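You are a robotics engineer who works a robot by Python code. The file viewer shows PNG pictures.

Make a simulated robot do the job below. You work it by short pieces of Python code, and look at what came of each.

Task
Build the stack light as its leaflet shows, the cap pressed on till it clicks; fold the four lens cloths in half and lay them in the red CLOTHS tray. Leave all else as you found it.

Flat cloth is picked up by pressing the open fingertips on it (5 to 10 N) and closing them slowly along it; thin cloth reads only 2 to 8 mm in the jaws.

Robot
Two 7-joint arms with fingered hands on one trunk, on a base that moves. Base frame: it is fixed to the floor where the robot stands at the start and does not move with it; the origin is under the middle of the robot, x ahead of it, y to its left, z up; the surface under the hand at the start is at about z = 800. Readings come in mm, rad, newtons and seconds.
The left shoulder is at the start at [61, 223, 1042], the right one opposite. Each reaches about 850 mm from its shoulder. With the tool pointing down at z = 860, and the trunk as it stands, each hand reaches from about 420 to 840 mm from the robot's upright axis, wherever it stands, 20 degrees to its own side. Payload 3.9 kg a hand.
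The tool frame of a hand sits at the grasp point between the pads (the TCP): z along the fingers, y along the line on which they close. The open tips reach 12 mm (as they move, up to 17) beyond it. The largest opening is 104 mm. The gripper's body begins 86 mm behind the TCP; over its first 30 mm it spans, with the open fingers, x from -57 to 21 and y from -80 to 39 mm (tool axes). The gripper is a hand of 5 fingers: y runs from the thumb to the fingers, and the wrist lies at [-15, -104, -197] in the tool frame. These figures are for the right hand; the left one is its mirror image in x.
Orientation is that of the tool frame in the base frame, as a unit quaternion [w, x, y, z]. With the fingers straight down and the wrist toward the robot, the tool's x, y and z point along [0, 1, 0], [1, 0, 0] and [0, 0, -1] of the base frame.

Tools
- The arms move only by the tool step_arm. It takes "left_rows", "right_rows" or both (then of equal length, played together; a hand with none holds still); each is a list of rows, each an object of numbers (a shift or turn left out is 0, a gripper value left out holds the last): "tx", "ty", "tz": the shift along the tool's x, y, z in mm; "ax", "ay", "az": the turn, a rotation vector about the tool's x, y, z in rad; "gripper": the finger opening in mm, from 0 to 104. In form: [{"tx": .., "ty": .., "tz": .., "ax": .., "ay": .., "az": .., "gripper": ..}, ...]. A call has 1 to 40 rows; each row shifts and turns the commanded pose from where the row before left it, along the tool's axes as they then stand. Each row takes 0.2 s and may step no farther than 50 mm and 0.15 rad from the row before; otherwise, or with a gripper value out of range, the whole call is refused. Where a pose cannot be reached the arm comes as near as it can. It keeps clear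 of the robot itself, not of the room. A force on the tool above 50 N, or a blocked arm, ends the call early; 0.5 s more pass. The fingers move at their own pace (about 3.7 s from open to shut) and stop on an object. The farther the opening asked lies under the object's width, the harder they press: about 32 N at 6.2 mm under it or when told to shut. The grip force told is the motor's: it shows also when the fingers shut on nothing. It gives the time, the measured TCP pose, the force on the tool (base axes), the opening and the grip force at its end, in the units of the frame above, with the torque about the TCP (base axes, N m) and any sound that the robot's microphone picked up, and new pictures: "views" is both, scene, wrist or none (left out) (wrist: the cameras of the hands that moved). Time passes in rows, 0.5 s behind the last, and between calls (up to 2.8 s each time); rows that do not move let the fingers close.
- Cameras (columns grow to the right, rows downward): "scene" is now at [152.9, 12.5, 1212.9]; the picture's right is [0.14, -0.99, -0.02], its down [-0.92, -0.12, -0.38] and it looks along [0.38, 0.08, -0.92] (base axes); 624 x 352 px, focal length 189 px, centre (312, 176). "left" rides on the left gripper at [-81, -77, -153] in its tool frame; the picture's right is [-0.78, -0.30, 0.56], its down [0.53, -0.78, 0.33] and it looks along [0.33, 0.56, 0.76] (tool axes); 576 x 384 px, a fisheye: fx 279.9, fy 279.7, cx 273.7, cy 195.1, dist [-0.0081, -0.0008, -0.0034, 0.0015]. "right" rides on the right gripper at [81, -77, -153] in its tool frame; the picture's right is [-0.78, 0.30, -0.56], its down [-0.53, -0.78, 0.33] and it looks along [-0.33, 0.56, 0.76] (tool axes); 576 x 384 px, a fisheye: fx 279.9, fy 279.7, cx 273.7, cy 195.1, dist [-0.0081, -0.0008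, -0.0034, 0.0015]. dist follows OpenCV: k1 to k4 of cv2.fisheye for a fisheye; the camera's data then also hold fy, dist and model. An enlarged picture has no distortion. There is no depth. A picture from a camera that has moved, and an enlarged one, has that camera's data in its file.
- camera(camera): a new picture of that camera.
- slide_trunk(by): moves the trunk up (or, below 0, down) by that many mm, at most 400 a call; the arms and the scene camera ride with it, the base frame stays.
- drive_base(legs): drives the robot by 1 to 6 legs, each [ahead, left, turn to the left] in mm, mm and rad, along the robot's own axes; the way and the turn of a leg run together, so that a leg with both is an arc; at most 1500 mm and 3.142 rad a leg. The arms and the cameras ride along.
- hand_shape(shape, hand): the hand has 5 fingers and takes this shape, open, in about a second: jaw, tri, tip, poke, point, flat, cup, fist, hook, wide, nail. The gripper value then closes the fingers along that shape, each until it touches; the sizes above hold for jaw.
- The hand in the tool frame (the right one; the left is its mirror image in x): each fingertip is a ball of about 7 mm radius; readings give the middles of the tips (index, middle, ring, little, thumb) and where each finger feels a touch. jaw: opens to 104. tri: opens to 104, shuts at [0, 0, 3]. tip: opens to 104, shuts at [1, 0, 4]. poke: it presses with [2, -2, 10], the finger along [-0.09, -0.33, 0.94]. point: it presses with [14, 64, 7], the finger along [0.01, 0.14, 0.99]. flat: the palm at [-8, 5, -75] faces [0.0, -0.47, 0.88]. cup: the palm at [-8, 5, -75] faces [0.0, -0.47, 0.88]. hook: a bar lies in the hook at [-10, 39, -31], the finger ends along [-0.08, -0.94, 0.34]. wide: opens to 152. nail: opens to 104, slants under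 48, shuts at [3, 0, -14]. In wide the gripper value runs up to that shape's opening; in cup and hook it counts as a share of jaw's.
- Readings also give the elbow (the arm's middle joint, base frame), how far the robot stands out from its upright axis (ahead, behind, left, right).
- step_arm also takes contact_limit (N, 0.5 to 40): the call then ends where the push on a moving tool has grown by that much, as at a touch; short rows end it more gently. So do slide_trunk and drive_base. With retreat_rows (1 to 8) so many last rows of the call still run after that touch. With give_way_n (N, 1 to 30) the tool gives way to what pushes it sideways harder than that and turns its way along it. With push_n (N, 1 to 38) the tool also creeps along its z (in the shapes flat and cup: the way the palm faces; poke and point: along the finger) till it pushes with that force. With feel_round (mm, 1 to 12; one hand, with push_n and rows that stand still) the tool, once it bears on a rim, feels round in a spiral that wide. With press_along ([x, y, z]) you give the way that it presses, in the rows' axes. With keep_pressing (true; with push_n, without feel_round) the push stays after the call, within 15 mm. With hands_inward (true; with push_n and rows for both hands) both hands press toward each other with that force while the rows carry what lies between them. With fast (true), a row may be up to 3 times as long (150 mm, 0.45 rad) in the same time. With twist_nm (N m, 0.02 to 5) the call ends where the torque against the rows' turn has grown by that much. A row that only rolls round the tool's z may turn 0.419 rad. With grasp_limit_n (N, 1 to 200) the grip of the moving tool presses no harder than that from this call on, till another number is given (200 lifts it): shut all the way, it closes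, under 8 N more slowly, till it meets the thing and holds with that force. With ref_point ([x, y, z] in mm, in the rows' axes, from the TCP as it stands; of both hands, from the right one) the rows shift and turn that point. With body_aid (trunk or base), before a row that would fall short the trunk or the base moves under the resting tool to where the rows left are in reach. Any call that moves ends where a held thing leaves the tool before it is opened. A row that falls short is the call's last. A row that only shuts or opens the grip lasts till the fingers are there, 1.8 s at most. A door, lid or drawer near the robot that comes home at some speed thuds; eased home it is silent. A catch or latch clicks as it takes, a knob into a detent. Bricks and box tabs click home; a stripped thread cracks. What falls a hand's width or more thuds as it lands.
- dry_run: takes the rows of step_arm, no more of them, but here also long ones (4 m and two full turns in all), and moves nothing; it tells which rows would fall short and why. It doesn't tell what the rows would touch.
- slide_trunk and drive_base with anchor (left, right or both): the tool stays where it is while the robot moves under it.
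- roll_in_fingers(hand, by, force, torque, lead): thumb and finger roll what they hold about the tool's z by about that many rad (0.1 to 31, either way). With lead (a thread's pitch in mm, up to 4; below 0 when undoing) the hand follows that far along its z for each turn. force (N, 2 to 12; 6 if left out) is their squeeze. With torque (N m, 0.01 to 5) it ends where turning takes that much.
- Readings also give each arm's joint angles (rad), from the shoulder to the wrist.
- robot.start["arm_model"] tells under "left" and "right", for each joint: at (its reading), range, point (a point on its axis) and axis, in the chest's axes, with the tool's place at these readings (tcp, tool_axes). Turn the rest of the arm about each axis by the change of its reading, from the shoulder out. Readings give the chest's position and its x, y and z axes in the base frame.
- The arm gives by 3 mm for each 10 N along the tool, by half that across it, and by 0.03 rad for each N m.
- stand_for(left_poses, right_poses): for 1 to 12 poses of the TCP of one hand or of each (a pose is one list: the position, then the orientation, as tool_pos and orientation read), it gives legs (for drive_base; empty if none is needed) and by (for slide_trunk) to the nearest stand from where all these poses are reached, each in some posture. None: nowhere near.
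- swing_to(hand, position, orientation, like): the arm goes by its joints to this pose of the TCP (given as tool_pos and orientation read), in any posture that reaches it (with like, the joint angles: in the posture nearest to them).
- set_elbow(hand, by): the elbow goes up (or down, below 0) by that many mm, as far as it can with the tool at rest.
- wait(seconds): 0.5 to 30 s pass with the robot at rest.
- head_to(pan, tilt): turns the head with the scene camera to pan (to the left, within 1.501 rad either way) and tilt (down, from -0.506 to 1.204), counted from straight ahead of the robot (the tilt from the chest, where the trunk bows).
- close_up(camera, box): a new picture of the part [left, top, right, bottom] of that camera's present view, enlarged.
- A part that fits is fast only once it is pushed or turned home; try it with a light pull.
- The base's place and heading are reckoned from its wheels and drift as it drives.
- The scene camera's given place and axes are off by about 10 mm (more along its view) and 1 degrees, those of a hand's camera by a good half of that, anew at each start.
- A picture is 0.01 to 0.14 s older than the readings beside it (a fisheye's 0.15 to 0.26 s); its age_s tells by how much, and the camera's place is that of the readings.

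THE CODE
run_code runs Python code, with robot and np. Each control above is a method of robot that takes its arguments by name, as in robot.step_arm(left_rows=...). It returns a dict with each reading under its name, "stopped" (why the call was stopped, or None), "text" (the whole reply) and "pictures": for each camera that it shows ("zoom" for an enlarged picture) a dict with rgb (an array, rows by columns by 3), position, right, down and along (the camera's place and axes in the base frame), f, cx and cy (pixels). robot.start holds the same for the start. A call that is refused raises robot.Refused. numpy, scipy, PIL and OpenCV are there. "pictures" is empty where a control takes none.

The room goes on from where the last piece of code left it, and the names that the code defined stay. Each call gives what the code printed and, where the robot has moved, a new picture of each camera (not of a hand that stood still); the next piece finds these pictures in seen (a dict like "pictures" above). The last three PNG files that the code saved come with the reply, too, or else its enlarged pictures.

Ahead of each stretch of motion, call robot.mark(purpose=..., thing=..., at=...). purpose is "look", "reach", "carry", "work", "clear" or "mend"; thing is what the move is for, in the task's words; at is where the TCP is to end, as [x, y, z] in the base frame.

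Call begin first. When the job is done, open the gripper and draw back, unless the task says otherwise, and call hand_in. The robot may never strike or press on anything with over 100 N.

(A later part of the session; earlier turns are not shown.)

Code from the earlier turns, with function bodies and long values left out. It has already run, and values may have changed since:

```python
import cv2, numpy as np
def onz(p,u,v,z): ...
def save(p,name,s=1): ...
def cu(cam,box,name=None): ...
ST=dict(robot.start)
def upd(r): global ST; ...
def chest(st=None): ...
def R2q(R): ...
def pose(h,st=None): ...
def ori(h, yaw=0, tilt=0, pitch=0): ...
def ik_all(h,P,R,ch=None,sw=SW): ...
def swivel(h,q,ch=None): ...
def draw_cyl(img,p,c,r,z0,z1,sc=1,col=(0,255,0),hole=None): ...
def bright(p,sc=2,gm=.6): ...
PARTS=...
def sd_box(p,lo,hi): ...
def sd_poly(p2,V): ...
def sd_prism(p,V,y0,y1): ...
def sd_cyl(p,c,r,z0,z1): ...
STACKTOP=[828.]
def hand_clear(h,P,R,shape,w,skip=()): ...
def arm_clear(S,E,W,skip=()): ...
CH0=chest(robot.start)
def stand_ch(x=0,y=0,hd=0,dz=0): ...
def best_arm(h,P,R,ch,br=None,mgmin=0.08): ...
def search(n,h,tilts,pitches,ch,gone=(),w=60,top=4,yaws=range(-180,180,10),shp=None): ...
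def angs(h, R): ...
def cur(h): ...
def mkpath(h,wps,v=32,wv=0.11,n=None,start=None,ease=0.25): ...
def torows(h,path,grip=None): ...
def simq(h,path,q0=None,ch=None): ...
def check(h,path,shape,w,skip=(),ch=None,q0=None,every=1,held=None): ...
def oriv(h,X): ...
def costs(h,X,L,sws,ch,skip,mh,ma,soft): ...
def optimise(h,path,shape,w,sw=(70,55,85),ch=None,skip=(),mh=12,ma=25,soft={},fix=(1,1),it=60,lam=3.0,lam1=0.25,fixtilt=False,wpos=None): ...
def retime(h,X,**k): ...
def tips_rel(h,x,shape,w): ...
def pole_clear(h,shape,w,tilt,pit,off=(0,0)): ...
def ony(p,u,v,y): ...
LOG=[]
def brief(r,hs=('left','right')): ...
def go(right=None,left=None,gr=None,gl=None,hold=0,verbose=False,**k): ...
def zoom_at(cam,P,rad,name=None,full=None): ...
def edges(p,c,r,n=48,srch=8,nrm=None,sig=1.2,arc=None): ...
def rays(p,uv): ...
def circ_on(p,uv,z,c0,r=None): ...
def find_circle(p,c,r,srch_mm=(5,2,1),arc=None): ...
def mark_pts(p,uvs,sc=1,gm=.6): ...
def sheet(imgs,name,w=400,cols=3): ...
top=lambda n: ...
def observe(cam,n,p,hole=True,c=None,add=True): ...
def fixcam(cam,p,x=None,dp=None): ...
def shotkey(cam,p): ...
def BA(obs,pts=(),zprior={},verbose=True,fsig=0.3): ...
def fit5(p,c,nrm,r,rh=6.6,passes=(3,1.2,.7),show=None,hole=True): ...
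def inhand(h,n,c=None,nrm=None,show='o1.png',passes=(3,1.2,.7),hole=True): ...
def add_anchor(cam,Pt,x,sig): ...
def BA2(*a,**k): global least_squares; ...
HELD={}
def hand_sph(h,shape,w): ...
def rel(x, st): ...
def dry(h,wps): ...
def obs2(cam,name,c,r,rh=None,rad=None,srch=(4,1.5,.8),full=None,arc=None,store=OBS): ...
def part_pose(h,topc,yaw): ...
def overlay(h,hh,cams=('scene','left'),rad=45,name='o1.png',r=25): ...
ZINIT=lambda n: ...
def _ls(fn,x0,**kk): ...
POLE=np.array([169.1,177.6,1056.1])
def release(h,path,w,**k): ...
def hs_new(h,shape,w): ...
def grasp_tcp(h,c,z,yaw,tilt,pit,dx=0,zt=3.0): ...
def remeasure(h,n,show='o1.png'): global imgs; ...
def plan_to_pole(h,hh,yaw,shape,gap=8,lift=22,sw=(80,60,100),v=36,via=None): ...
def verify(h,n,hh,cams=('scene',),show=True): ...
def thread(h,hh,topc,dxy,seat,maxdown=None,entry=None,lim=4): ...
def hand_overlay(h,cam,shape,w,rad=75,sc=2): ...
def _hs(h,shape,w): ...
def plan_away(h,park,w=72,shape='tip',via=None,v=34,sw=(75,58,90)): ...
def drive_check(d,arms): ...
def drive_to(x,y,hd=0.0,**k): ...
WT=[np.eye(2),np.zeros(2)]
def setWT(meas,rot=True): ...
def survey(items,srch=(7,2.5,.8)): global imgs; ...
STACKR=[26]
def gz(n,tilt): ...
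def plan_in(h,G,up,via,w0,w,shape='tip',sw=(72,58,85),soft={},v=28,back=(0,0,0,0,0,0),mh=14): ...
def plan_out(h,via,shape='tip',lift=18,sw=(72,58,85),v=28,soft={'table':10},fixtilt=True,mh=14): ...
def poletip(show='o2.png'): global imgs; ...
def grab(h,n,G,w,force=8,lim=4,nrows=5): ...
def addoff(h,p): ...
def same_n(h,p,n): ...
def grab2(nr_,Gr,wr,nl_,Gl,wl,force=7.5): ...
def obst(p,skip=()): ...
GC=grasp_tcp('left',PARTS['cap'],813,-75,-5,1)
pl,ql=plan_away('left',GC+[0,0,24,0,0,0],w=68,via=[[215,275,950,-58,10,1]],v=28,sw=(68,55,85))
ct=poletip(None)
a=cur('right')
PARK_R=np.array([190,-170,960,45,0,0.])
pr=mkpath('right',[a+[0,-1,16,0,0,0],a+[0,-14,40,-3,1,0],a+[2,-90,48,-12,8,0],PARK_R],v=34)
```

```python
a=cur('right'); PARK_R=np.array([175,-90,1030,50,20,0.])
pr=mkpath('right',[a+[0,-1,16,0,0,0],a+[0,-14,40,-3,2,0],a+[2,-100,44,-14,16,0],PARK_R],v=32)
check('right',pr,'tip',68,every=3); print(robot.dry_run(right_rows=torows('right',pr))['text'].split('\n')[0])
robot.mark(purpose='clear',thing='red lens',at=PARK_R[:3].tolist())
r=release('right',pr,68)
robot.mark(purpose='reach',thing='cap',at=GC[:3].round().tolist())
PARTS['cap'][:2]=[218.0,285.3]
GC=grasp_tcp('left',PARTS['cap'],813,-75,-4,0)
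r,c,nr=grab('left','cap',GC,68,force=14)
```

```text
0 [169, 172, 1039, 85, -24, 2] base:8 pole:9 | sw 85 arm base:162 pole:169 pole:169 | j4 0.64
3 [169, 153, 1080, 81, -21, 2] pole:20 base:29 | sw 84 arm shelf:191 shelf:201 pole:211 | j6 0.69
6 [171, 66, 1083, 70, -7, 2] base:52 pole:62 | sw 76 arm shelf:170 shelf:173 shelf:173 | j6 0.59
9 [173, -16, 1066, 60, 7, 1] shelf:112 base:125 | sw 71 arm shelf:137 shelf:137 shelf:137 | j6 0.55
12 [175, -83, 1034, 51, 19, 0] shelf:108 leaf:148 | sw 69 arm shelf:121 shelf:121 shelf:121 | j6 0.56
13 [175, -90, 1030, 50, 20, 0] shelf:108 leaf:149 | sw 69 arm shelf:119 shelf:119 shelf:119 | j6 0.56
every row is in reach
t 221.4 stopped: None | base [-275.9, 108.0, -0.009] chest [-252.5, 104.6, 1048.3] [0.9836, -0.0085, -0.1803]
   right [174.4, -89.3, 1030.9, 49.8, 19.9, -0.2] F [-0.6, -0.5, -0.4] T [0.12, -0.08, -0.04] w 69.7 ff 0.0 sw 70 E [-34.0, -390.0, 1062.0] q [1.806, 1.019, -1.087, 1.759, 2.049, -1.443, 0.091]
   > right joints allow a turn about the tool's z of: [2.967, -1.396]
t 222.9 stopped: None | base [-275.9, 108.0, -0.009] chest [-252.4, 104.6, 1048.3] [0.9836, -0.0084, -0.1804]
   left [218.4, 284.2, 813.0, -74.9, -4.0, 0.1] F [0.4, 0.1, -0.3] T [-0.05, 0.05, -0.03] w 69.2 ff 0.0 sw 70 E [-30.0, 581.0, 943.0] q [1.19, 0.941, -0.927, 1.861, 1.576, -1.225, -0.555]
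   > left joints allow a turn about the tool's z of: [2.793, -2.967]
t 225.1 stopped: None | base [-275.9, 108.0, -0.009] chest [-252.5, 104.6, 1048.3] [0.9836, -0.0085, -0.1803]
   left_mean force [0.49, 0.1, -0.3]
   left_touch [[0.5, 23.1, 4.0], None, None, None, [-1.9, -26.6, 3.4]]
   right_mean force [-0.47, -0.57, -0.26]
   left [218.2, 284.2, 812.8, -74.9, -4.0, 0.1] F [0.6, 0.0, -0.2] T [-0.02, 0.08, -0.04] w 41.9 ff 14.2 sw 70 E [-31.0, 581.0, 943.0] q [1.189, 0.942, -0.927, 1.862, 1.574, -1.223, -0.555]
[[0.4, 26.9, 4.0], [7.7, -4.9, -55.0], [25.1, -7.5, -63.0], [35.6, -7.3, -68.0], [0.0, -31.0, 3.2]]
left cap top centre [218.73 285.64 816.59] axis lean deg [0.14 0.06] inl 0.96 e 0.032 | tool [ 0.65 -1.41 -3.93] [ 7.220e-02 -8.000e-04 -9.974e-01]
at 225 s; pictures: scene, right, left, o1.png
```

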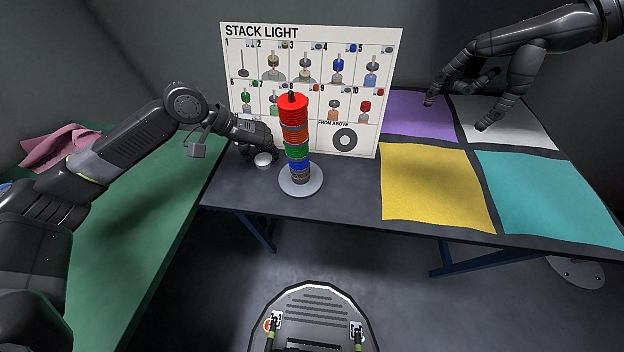

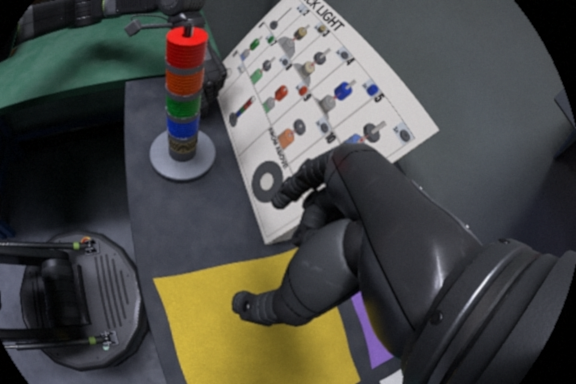

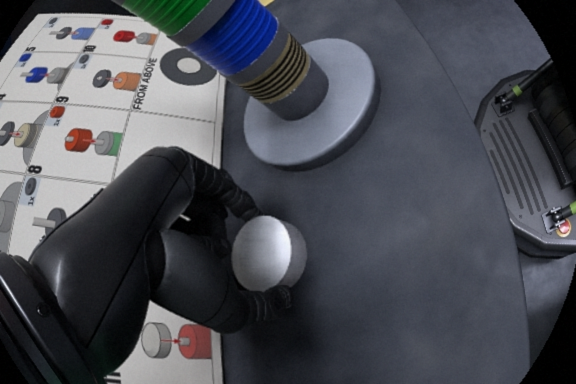

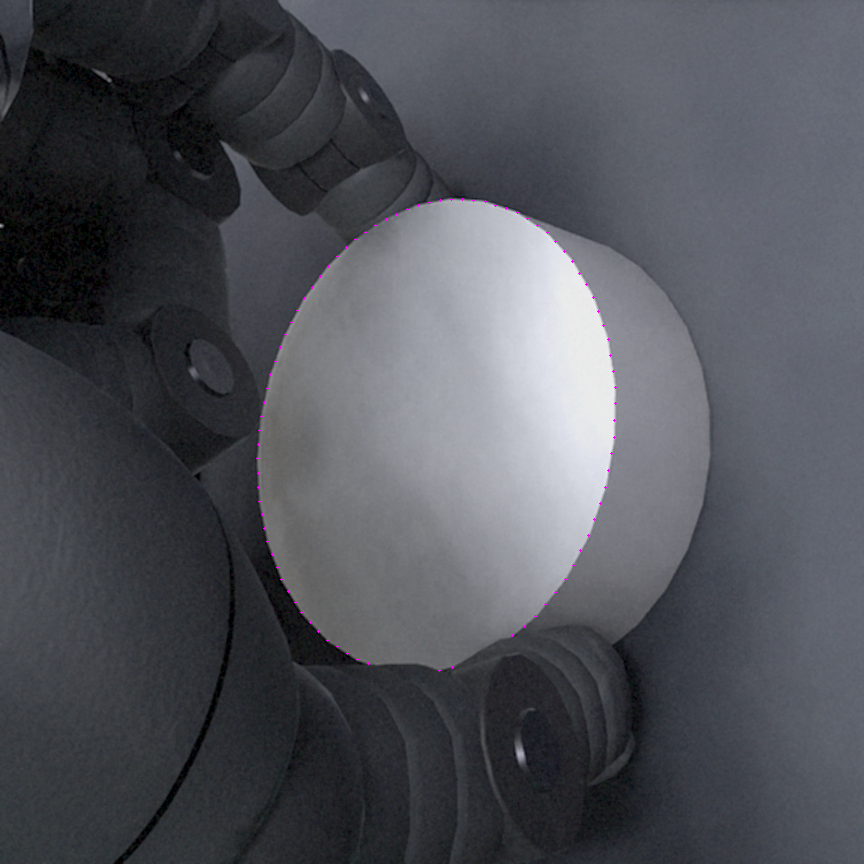

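```python
PARTS.pop('cap'); HELD['left']=(25,18)
ct=poletip(None); print(ct-POLE); POLE[:2]=ct[:2]
pl=plan_to_pole('left',18,-72,'tip',gap=6,via=[[212,280,980,-74,-4,0]])
```

```text
scene p [ 171.6  173.1 1056.1] r 3.00 n 44 e 0.03
[ 0.1666437  -0.01678215  0.        ]
0 [218, 284, 813, -75, -4, 0] table:-1 leaf:16 | sw 70 arm green:4 green:90 leaf:127 | j4 0.66
2 [218, 284, 838, -75, -4, 0] table:24 leaf:28 | sw 69 arm green:13 green:99 leaf:140 | j4 0.65
4 [217, 283, 896, -75, -4, 0] base:44 leaf:58 | sw 66 arm green:39 green:121 base:155 | j6 0.63
6 [214, 281, 958, -74, -4, 0] base:40 pole:61 | sw 62 arm green:72 green:147 base:177 | j6 0.51
8 [208, 271, 1021, -73, -4, 0] base:37 pole:54 | sw 59 arm green:113 green:179 green:193 | j6 0.40
10 [198, 238, 1077, -72, -4, 0] base:33 pole:42 | sw 58 arm green:156 green:193 green:193 | j6 0.34
12 [179, 189, 1090, -72, -4, 0] pole:20 base:34 | sw 60 arm base:158 green:193 green:193 | j6 0.35
14 [172, 172, 1076, -72, -4, 0] pole:14 base:21 | sw 62 arm base:143 base:186 green:193 | j6 0.39
every row is in reach
at 225 s; pictures: scene, 481_zoom.png
```

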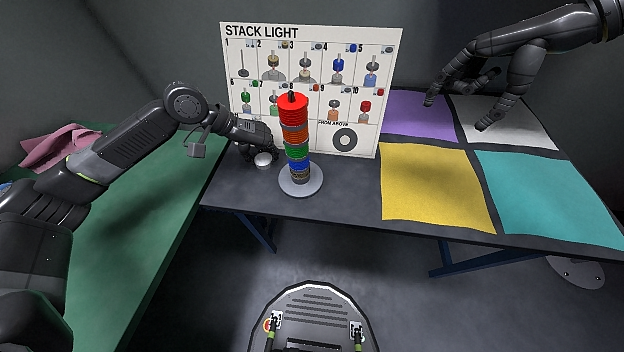

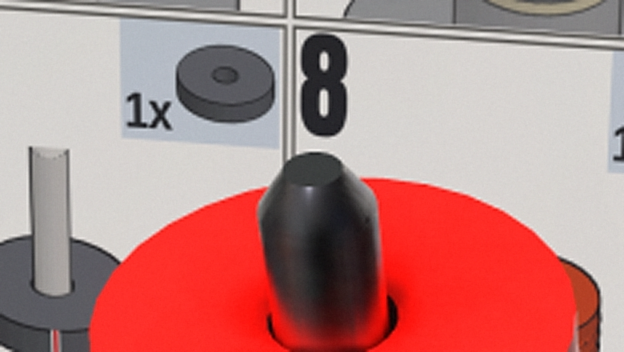

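```python
robot.mark(purpose='carry',thing='cap',at=[171,172,1060])
r=go(left=addoff('left',retime('left',pl,v=32)))
c,nr=inhand('left','cap',show=None,hole=False)
for cam in('scene','right'):
    p=zoom_at(cam,c,42,full=fixcam(cam,robot.camera(camera=cam)['pictures'][cam])); q=fixcam(cam,p)
    c1,n1,fr,e=fit5(q,c,nr,25,passes=(3,1.2,.7),hole=False); print(' ',cam,c1.round(2),np.degrees(n1[:2]).round(2),'%.2f %.3f'%(fr,e))
overlay('left',18,cams=('scene','right'))
```

```text
t 229.1 stopped: None | base [-275.9, 108.0, -0.009] chest [-252.4, 104.0, 1048.7] [0.9836, -0.0084, -0.1799]
   left_touch [[1.5, 22.5, 4.1], None, None, None, [-1.5, -26.0, 3.3]]
   left [170.9, 171.1, 1076.1, -72.3, -4.0, -0.2] F [0.8, 0.6, -0.9] T [-0.14, 0.11, -0.07] w 41.9 ff 13.9 sw 63 E [68.0, 492.0, 1080.0] q [1.84, 0.581, -0.892, 1.791, 1.749, -1.616, 0.021]
   > left joints allow a turn about the tool's z of: [1.92, -3.491]
left cap top centre [ 171.89  172.47 1080.  ] axis lean deg [ 0.15 -0.43] inl 0.86 e 0.034 | tool [ 1.11 -1.18 -3.69] [ 0.0704  0.0016 -0.9975]
  scene [ 172.26  172.06 1080.07] [ 0.02 -0.32] 0.89 0.036
  right [ 168.27  157.63 1087.59] [-1.5  -2.12] 0.67 0.078
at 229 s; pictures: scene, left, o1.png
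```

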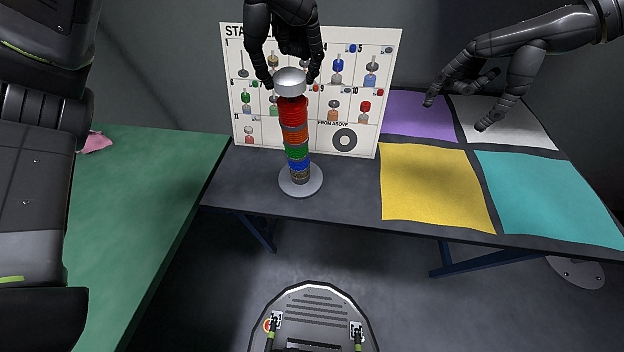

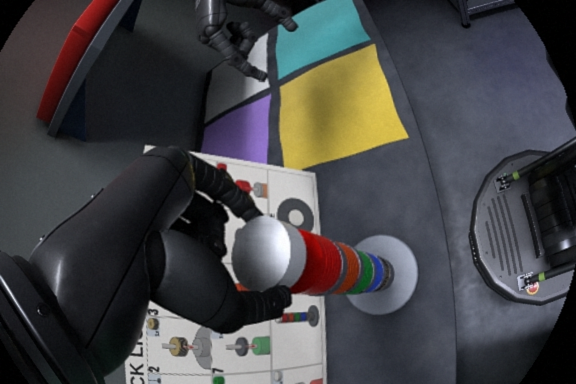

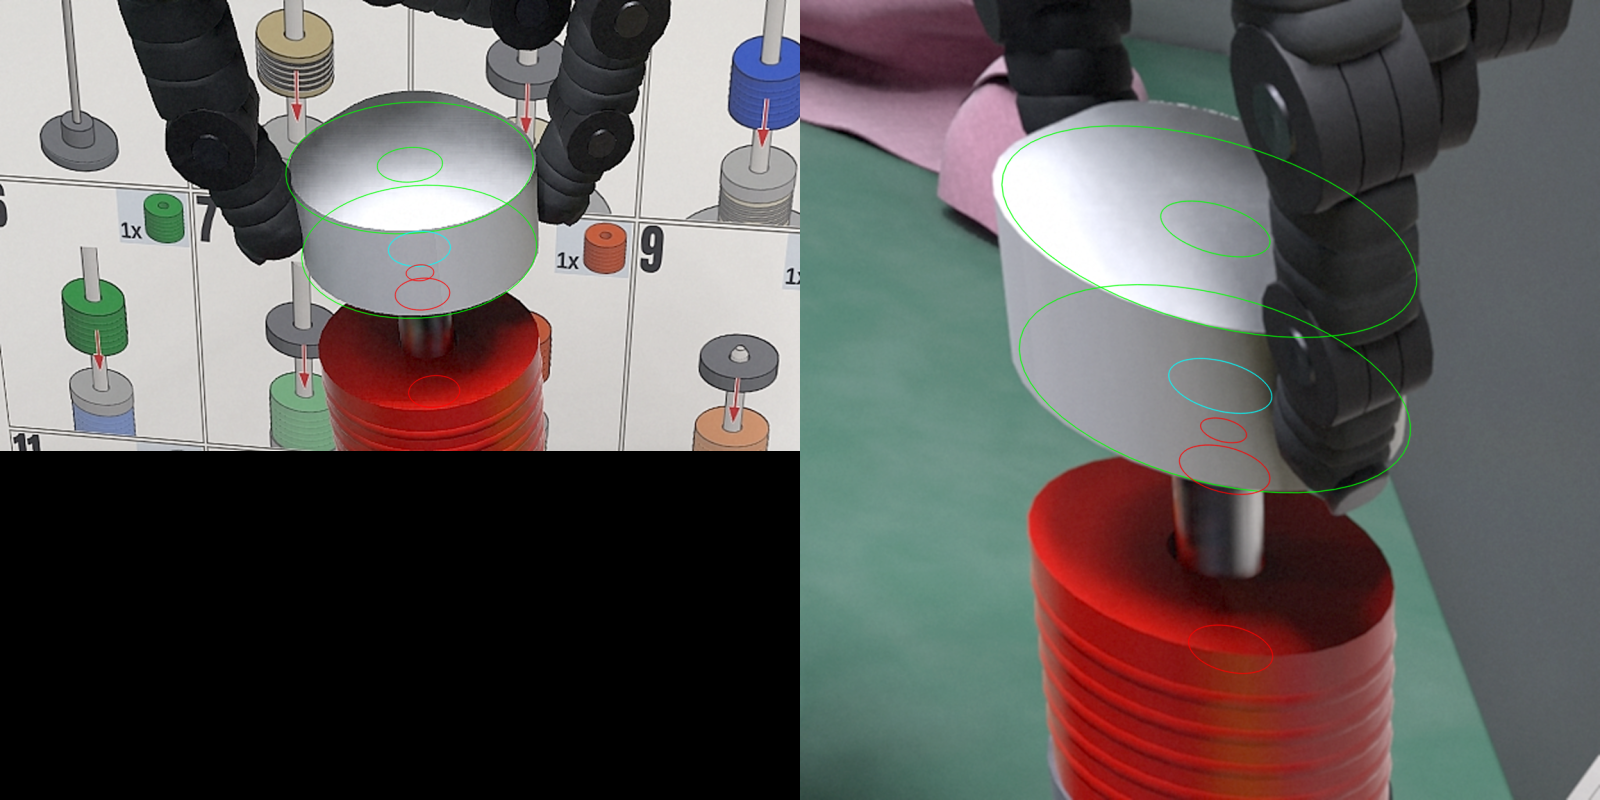

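```python
robot.mark(purpose='work',thing='cap, pressed on till it clicks',at=[170,172,1055])
a=cur('left'); t1=a+[-0.6,0.9,-2.5,0,0,0]; t2=t1.copy(); t2[2]=a[2]-21.5
path=np.vstack([mkpath('left',[t1],n=1,ease=0),mkpath('left',[t2],start=t1,n=7,ease=0)[1:]])
r=go(left=path,contact_limit=5)
c,nr=inhand('left','cap',show=None,hole=False)
overlay('left',18,cams=('scene','right'))
```

```text
t 231.3 stopped: None | base [-275.9, 108.0, -0.009] chest [-252.6, 104.0, 1048.8] [0.9837, -0.0084, -0.1797]
   left_touch [[0.7, 23.0, 3.9], None, None, None, [0.4, -25.4, 3.0]]
   left [170.2, 172.0, 1055.9, -72.3, -4.1, -0.2] F [0.5, -0.2, 1.8] T [-0.01, 0.05, -0.02] w 41.9 ff 14.9 sw 63 E [66.0, 499.0, 1067.0] q [1.792, 0.606, -0.897, 1.841, 1.724, -1.587, 0.023]
   > left joints allow a turn about the tool's z of: [2.443, -3.491]
left cap top centre [ 171.13  173.38 1060.02] axis lean deg [ 0.21 -0.2 ] inl 0.87 e 0.032 | tool [ 1.13 -1.22 -3.97] [ 7.330e-02 -7.000e-04 -9.973e-01]
at 231 s; pictures: scene, left, o1.png
```

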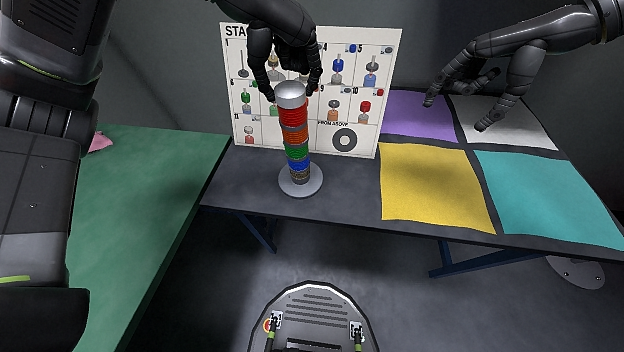

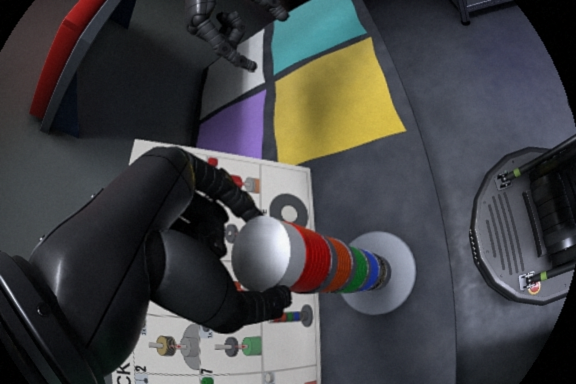

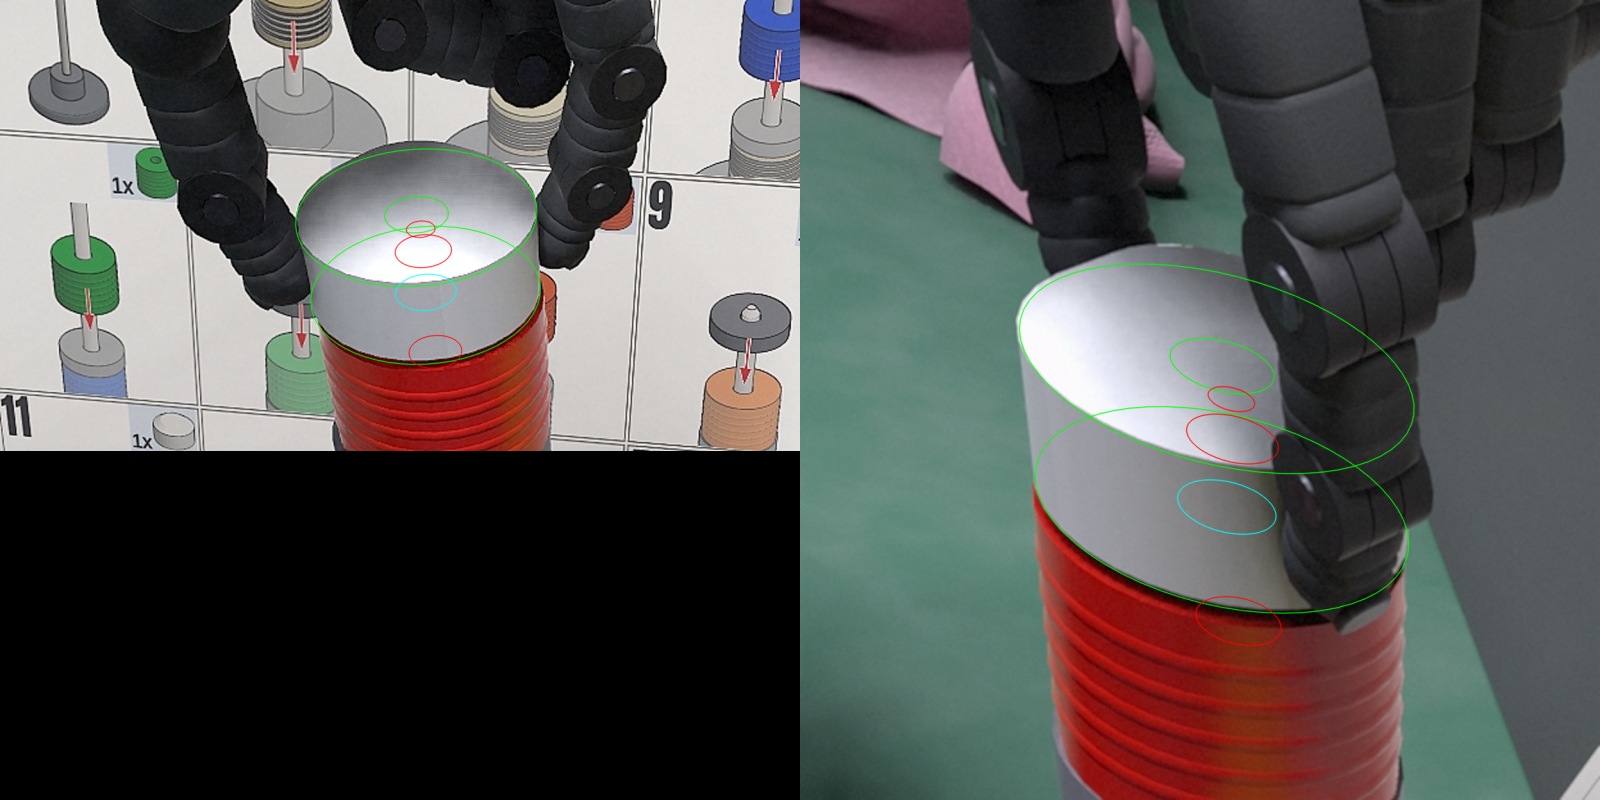

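```python
P,R=pose('left'); dn=(R.T@[0,0,-1.]).round(4).tolist()
r=upd(robot.step_arm(left_rows=[dict(gripper=0)]+[dict(tx=0)]*7,grasp_limit_n=24,push_n=18,press_along=dn)); LOG.append(r); brief(r,['left'])
print([l for l in r['text'].split('\n') if not l.startswith(('right_','left_','chest','head','trunk'))])
c,nr=inhand('left','cap',show=None,hole=False)
overlay('left',18,cams=('scene','right'))
```

```text
t 233.2 stopped: None | base [-275.9, 108.1, -0.009] chest [-254.2, 104.0, 1048.8] [0.984, -0.0082, -0.1781]
   left_mean force [0.0, 0.33, 14.21]
   left_touch [[-0.4, 23.4, 3.6], None, None, None, [1.4, -25.9, 3.3]]
   right_mean force [-0.4, -0.58, -0.13]
   heard snap
   left [168.7, 171.6, 1052.1, -72.3, -4.2, -0.0] F [-1.3, 0.9, 17.1] T [0.06, 0.09, -0.02] w 39.3 ff 23.9 sw 63 E [65.0, 499.0, 1064.0] q [1.782, 0.607, -0.899, 1.85, 1.717, -1.581, 0.023]
['clock: 233.2', "left joints allow a turn about the tool's z of: [2.618, -3.491]", 'robot x, y, heading: [-275.9, 108.1, -0.009]', 'stands out: [530.0, 430.0, 470.0, 570.0]', 'heard: snap']
left cap top centre [ 171.76  172.91 1058.77] axis lean deg [0.12 0.21] inl 0.83 e 0.049 | tool [ 3.41 -0.61 -6.35] [ 0.0766 -0.0072 -0.997 ]
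at 233 s; pictures: scene, left, o1.png
```

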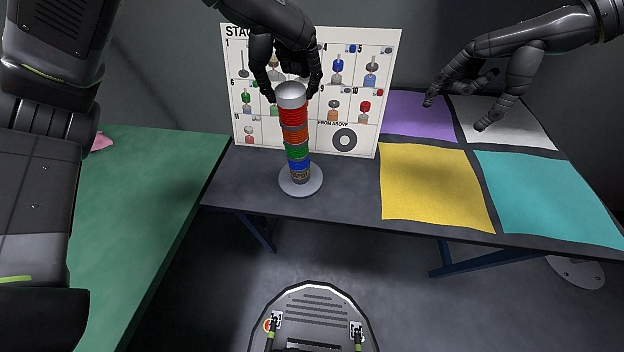

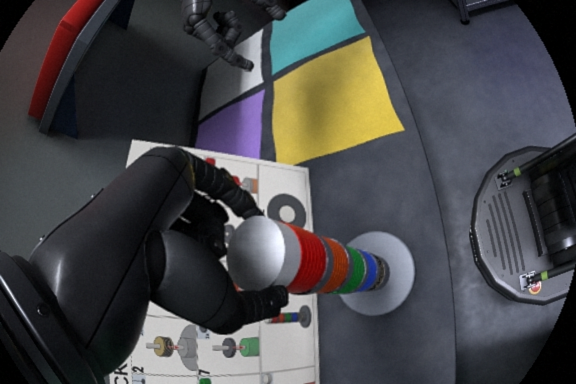

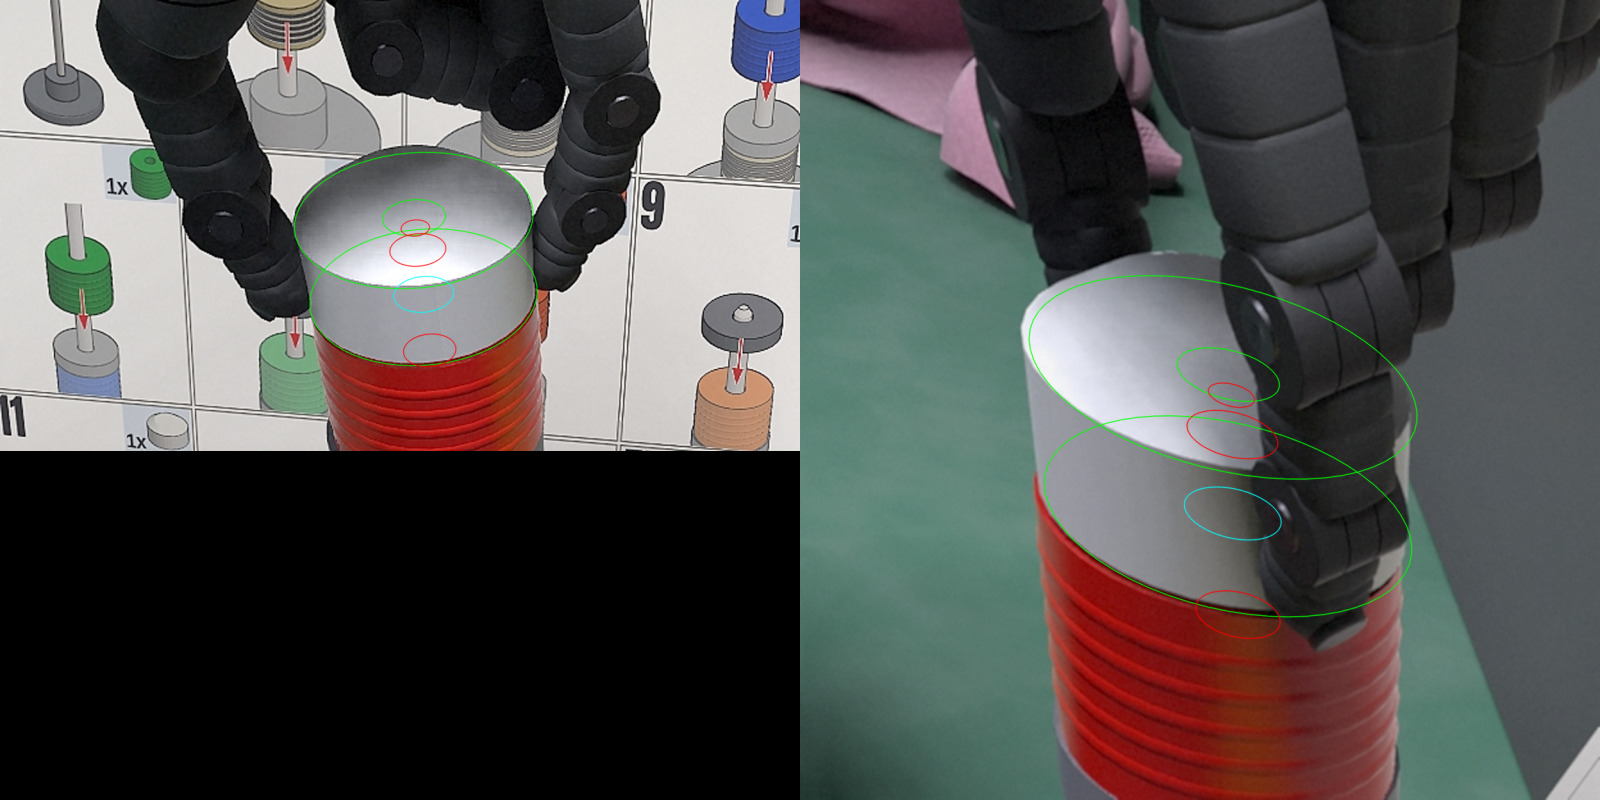

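```python
robot.mark(purpose='work',thing='cap, light pull to check it holds',at=[170,172,1058])
a=cur('left')
r=go(left=mkpath('left',[a+[0,0,7,0,0,0]],n=3,ease=0),hold=1)
fz=r['left_wrist_force'][2]
if fz>-3:
    a=cur('left'); dz=min(4,(fz+4.2)*0.42)
    r=go(left=mkpath('left',[a+[0,0,dz,0,0,0]],n=2,ease=0),hold=2)
c,nr=inhand('left','cap',show=None,hole=False)
overlay('left',18,cams=('scene','right'))
```

```text
t 234.1 stopped: None | base [-275.9, 108.0, -0.009] chest [-253.2, 103.9, 1048.6] [0.9838, -0.0084, -0.1793]
   left_touch [[-0.9, 22.8, 3.3], None, None, None, [1.2, -24.9, 2.9]]
   left [169.1, 171.6, 1053.2, -72.4, -4.0, -0.4] F [-1.5, 0.4, 5.0] T [-0.02, 0.09, -0.05] w 39.1 ff 24.0 sw 63 E [66.0, 498.0, 1065.0] q [1.787, 0.604, -0.897, 1.845, 1.721, -1.588, 0.024]
   > left joints allow a turn about the tool's z of: [2.443, -3.491]
t 235.0 stopped: None | base [-275.9, 108.0, -0.009] chest [-252.8, 103.9, 1048.6] [0.9837, -0.0084, -0.1797]
   left_mean force [-1.91, -0.42, -1.83]
   left_touch [[-1.4, 22.7, 4.2], None, None, None, [0.7, -26.1, 3.2]]
   right_mean force [-0.16, -0.63, -0.33]
   left [169.5, 171.7, 1053.8, -72.4, -4.0, -0.5] F [-1.9, -0.5, -2.3] T [0.0, 0.1, -0.08] w 39.1 ff 24.2 sw 63 E [66.0, 498.0, 1066.0] q [1.789, 0.602, -0.897, 1.841, 1.723, -1.59, 0.023]
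   > left joints allow a turn about the tool's z of: [2.443, -3.491]
left cap top centre [ 169.58  174.15 1061.78] axis lean deg [-0.93 -1.55] inl 0.68 e 0.086 | tool [ 0.97 -2.54 -7.87] [ 0.0455  0.0106 -0.9989]
at 235 s; pictures: scene, o1.png
```

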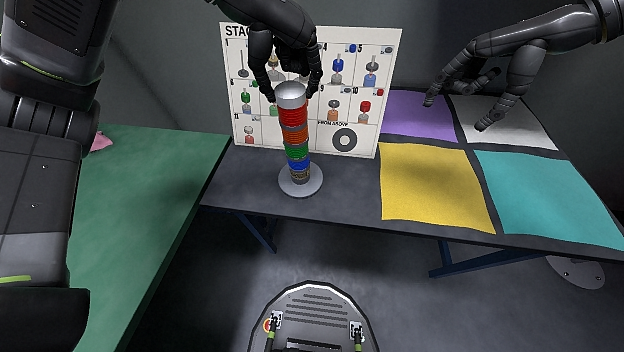

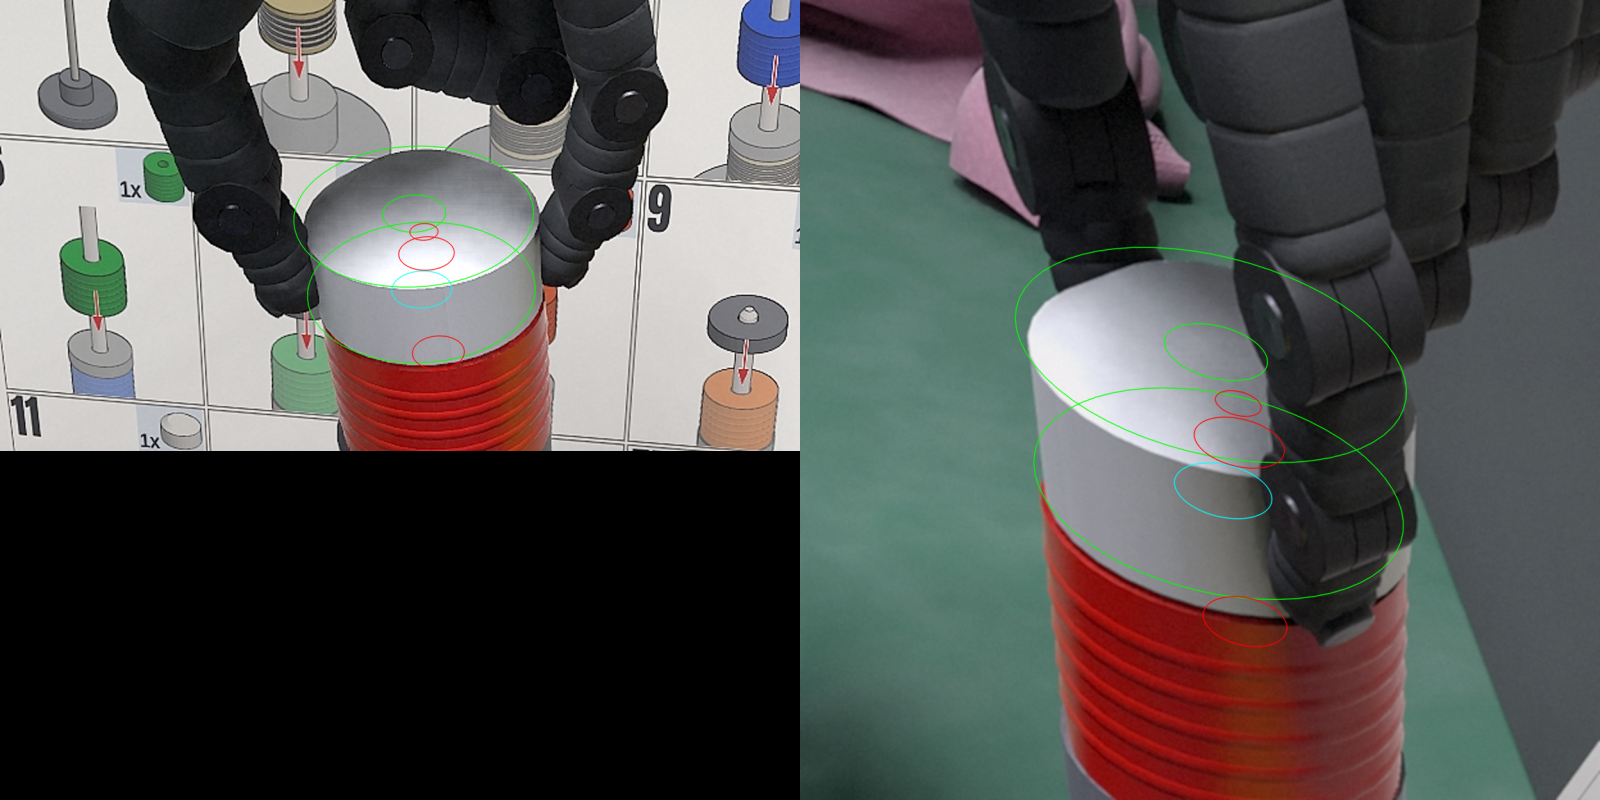

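```python
a=cur('left')
r=go(left=mkpath('left',[a+[0.8,0,1.8,0,0,0]],n=2,ease=0),hold=2)
p=zoom_at('right',[171,173,1045],42,full=fixcam('right',robot.camera(camera='right')['pictures']['right'])); save(bright(p,1.5,.7),'o1.png')
```

```text
t 235.9 stopped: None | base [-275.9, 108.0, -0.009] chest [-252.6, 103.9, 1048.7] [0.9837, -0.0083, -0.1798]
   left_mean force [-2.32, -0.81, -5.33]
   left_touch [[-0.7, 23.8, 3.9], None, None, None, [-0.3, -25.6, 2.6]]
   right_mean force [-0.15, -0.63, -0.35]
   left [169.9, 171.7, 1054.2, -72.4, -4.0, -0.5] F [-2.4, -0.7, -5.1] T [0.0, 0.06, -0.06] w 38.9 ff 24.2 sw 63 E [66.0, 498.0, 1066.0] q [1.789, 0.602, -0.897, 1.841, 1.723, -1.592, 0.023]
   > left joints allow a turn about the tool's z of: [2.443, -3.491]
at 236 s; pictures: scene, o1.png
```

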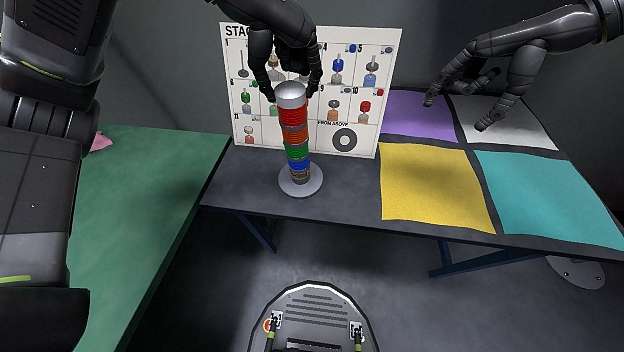

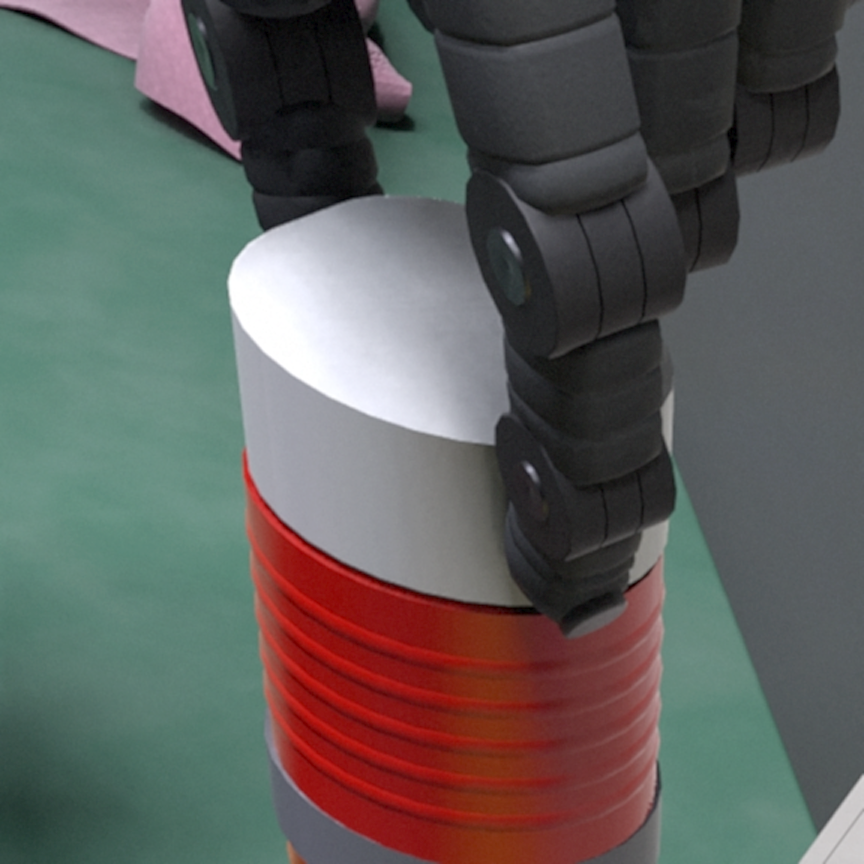

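```python
FS=fixcam('scene',robot.camera(camera='scene')['pictures']['scene']); FL=fixcam('left',robot.camera(camera='left')['pictures']['left'])
pz=cu('left',[10,0,150,150]); save(bright(pz,2,.6),'o1.png'); qz=fixcam('left',pz)
for n,uvs in dict(yellow=[(380,143),(466,150),(496,234),(382,219)],teal=[(474,150),(552,159),(622,249),(504,233)],purple=[(388,90),(445,93),(458,143),(381,134)],white=[(450,95),(520,99),(558,150),(466,143)]).items():
    print(n,[onz(FS,*uv,801).round()[:2].tolist() for uv in uvs])
def P7(h,x): return [*map(float,x[:3]),*R2q(ori(h,*x[3:]))]
def pair(x,yc,z,pit=0,d=95,yaw=12,tilt=8): return {'left':np.array([x,yc+d,z,-yaw,tilt,pit]),'right':np.array([x,yc-d,z,yaw,tilt,pit])}
sets=[pair(195,-435,812),pair(195,-435,950),pair(230,-330,1410,25),pair(600,-330,1380,25),pair(500,-330,1240,20),pair(380,-330,1240,10)]
print(robot.stand_for(left_poses=[P7('left',s_['left']) for s_ in sets],right_poses=[P7('right',s_['right']) for s_ in sets])['text'])
print(robot.stand_for(left_poses=[P7('left',s_['left']) for s_ in sets[2:]],right_poses=[P7('right',s_['right']) for s_ in sets[2:]])['text'])
```

```text
yellow [[325.0, -52.0], [318.0, -301.0], [67.0, -281.0], [78.0, -33.0]]
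teal [[320.0, -325.0], [304.0, -529.0], [59.0, -528.0], [71.0, -299.0]]
purple [[614.0, -111.0], [610.0, -323.0], [345.0, -287.0], [365.0, -59.0]]
white [[598.0, -338.0], [592.0, -582.0], [341.0, -566.0], [348.0, -311.0]]
legs: [[225.0, -300.0, 0.0]]
by: 200.0
legs: [[300.0, -300.0, 0.0]]
by: 100.0
at 236 s; pictures: scene, o1.png
```

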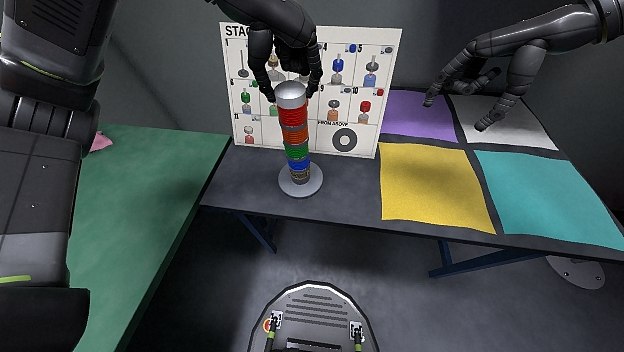

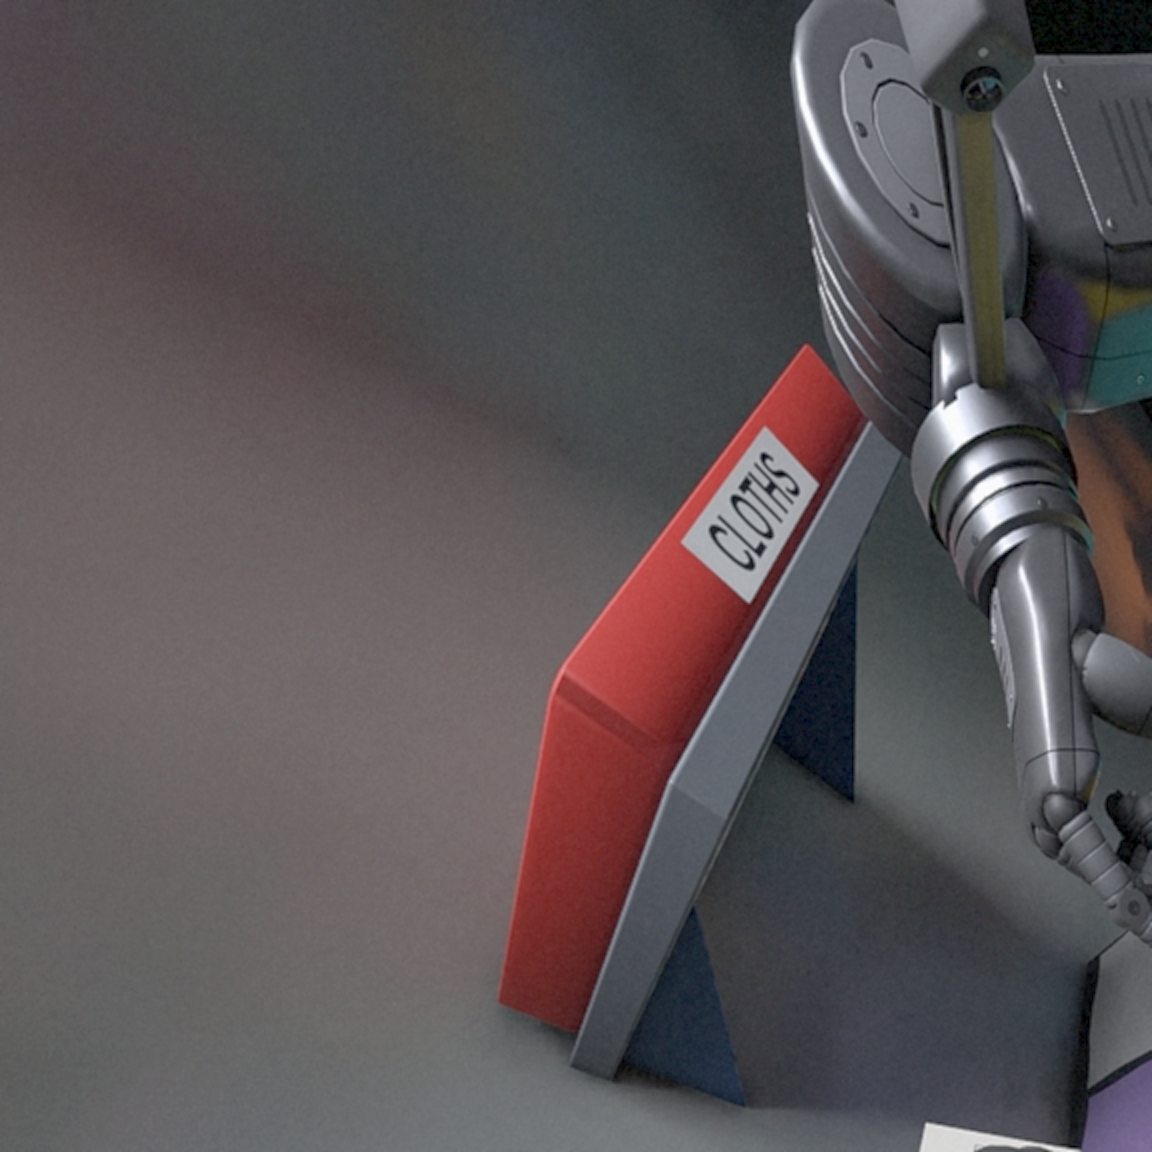

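```python
print(ST.keys())
r=robot.camera(camera='scene'); save(r['pictures']['scene']['rgb'],'s.png',2)
```

```text
dict_keys(['stopped', 'text', 'clock', 'left_tool_pos', 'left_orientation', 'left_wrist_force', 'left_torque', 'left_grip_width', 'left_finger_force', 'left_shape', 'left_fingertips', 'left_joint angles', 'left_elbow', 'right_tool_pos', 'right_orientation', 'right_wrist_force', 'right_torque', 'right_grip_width', 'right_finger_force', 'right_shape', 'right_fingertips', 'right_joint angles', 'right_elbow', 'trunk travel left (down, up)', 'robot x, y, heading', 'stands out', 'chest position', 'chest axes', 'head pan, tilt', 'pictures', 'arm_model', "left joints allow a turn about the tool's z of", "right joints allow a turn about the tool's z of", 'left_mean force', 'right_mean force', 'right_touch', 'left_touch', 'stopped in row 5 (left hand)', 'heard'])
at 236 s; pictures: s.png
```

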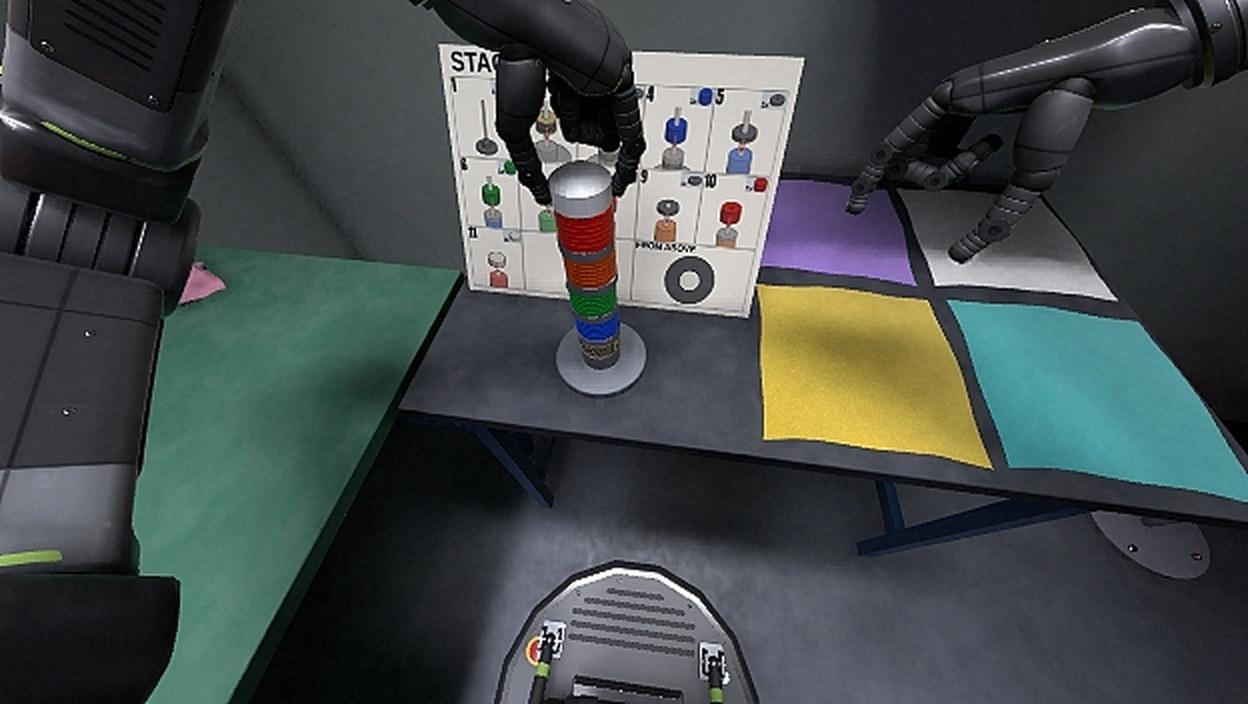

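```python
print(CH0, chest(), WT, POLE, STACKTOP, HELD.keys())
for h in ['left','right']: print(h,cur(h).round(1),ST[h+'_joint angles'],ST[h+'_elbow'])
print(ST['trunk travel left (down, up)'],ST['stands out'])
```

```text
(array([  23.7,    1.2, 1048.1]), array([[ 9.836e-01,  0.000e+00,  1.805e-01],
       [-2.000e-04,  1.000e+00,  1.100e-03],
       [-1.805e-01, -1.100e-03,  9.836e-01]])) (array([-252.6,  103.9, 1048.7]), array([[ 9.837e-01,  8.600e-03,  1.798e-01],
       [-8.300e-03,  1.000e+00, -2.400e-03],
       [-1.798e-01,  8.000e-04,  9.837e-01]])) [array([[ 1., -0.],
       [ 0.,  1.]]), array([ 4.6513313, -4.4269803])] [ 171.61392695  173.13034046 1056.1       ] [1041.5] dict_keys(['left'])
left [ 1.6990e+02  1.7170e+02  1.0542e+03 -7.2400e+01 -4.0000e+00 -5.0000e-01] [1.789, 0.602, -0.897, 1.841, 1.723, -1.592, 0.023] [66.0, 498.0, 1066.0]
right [ 1.7420e+02 -9.0400e+01  1.0317e+03  4.9900e+01  1.9900e+01 -2.0000e-01] [1.808, 1.019, -1.087, 1.758, 2.049, -1.445, 0.091] [-34.0, -390.0, 1062.0]
[-168.0, 224.0] [530.0, 430.0, 470.0, 570.0]
at 236 s; pictures: none, as the robot has not moved
```

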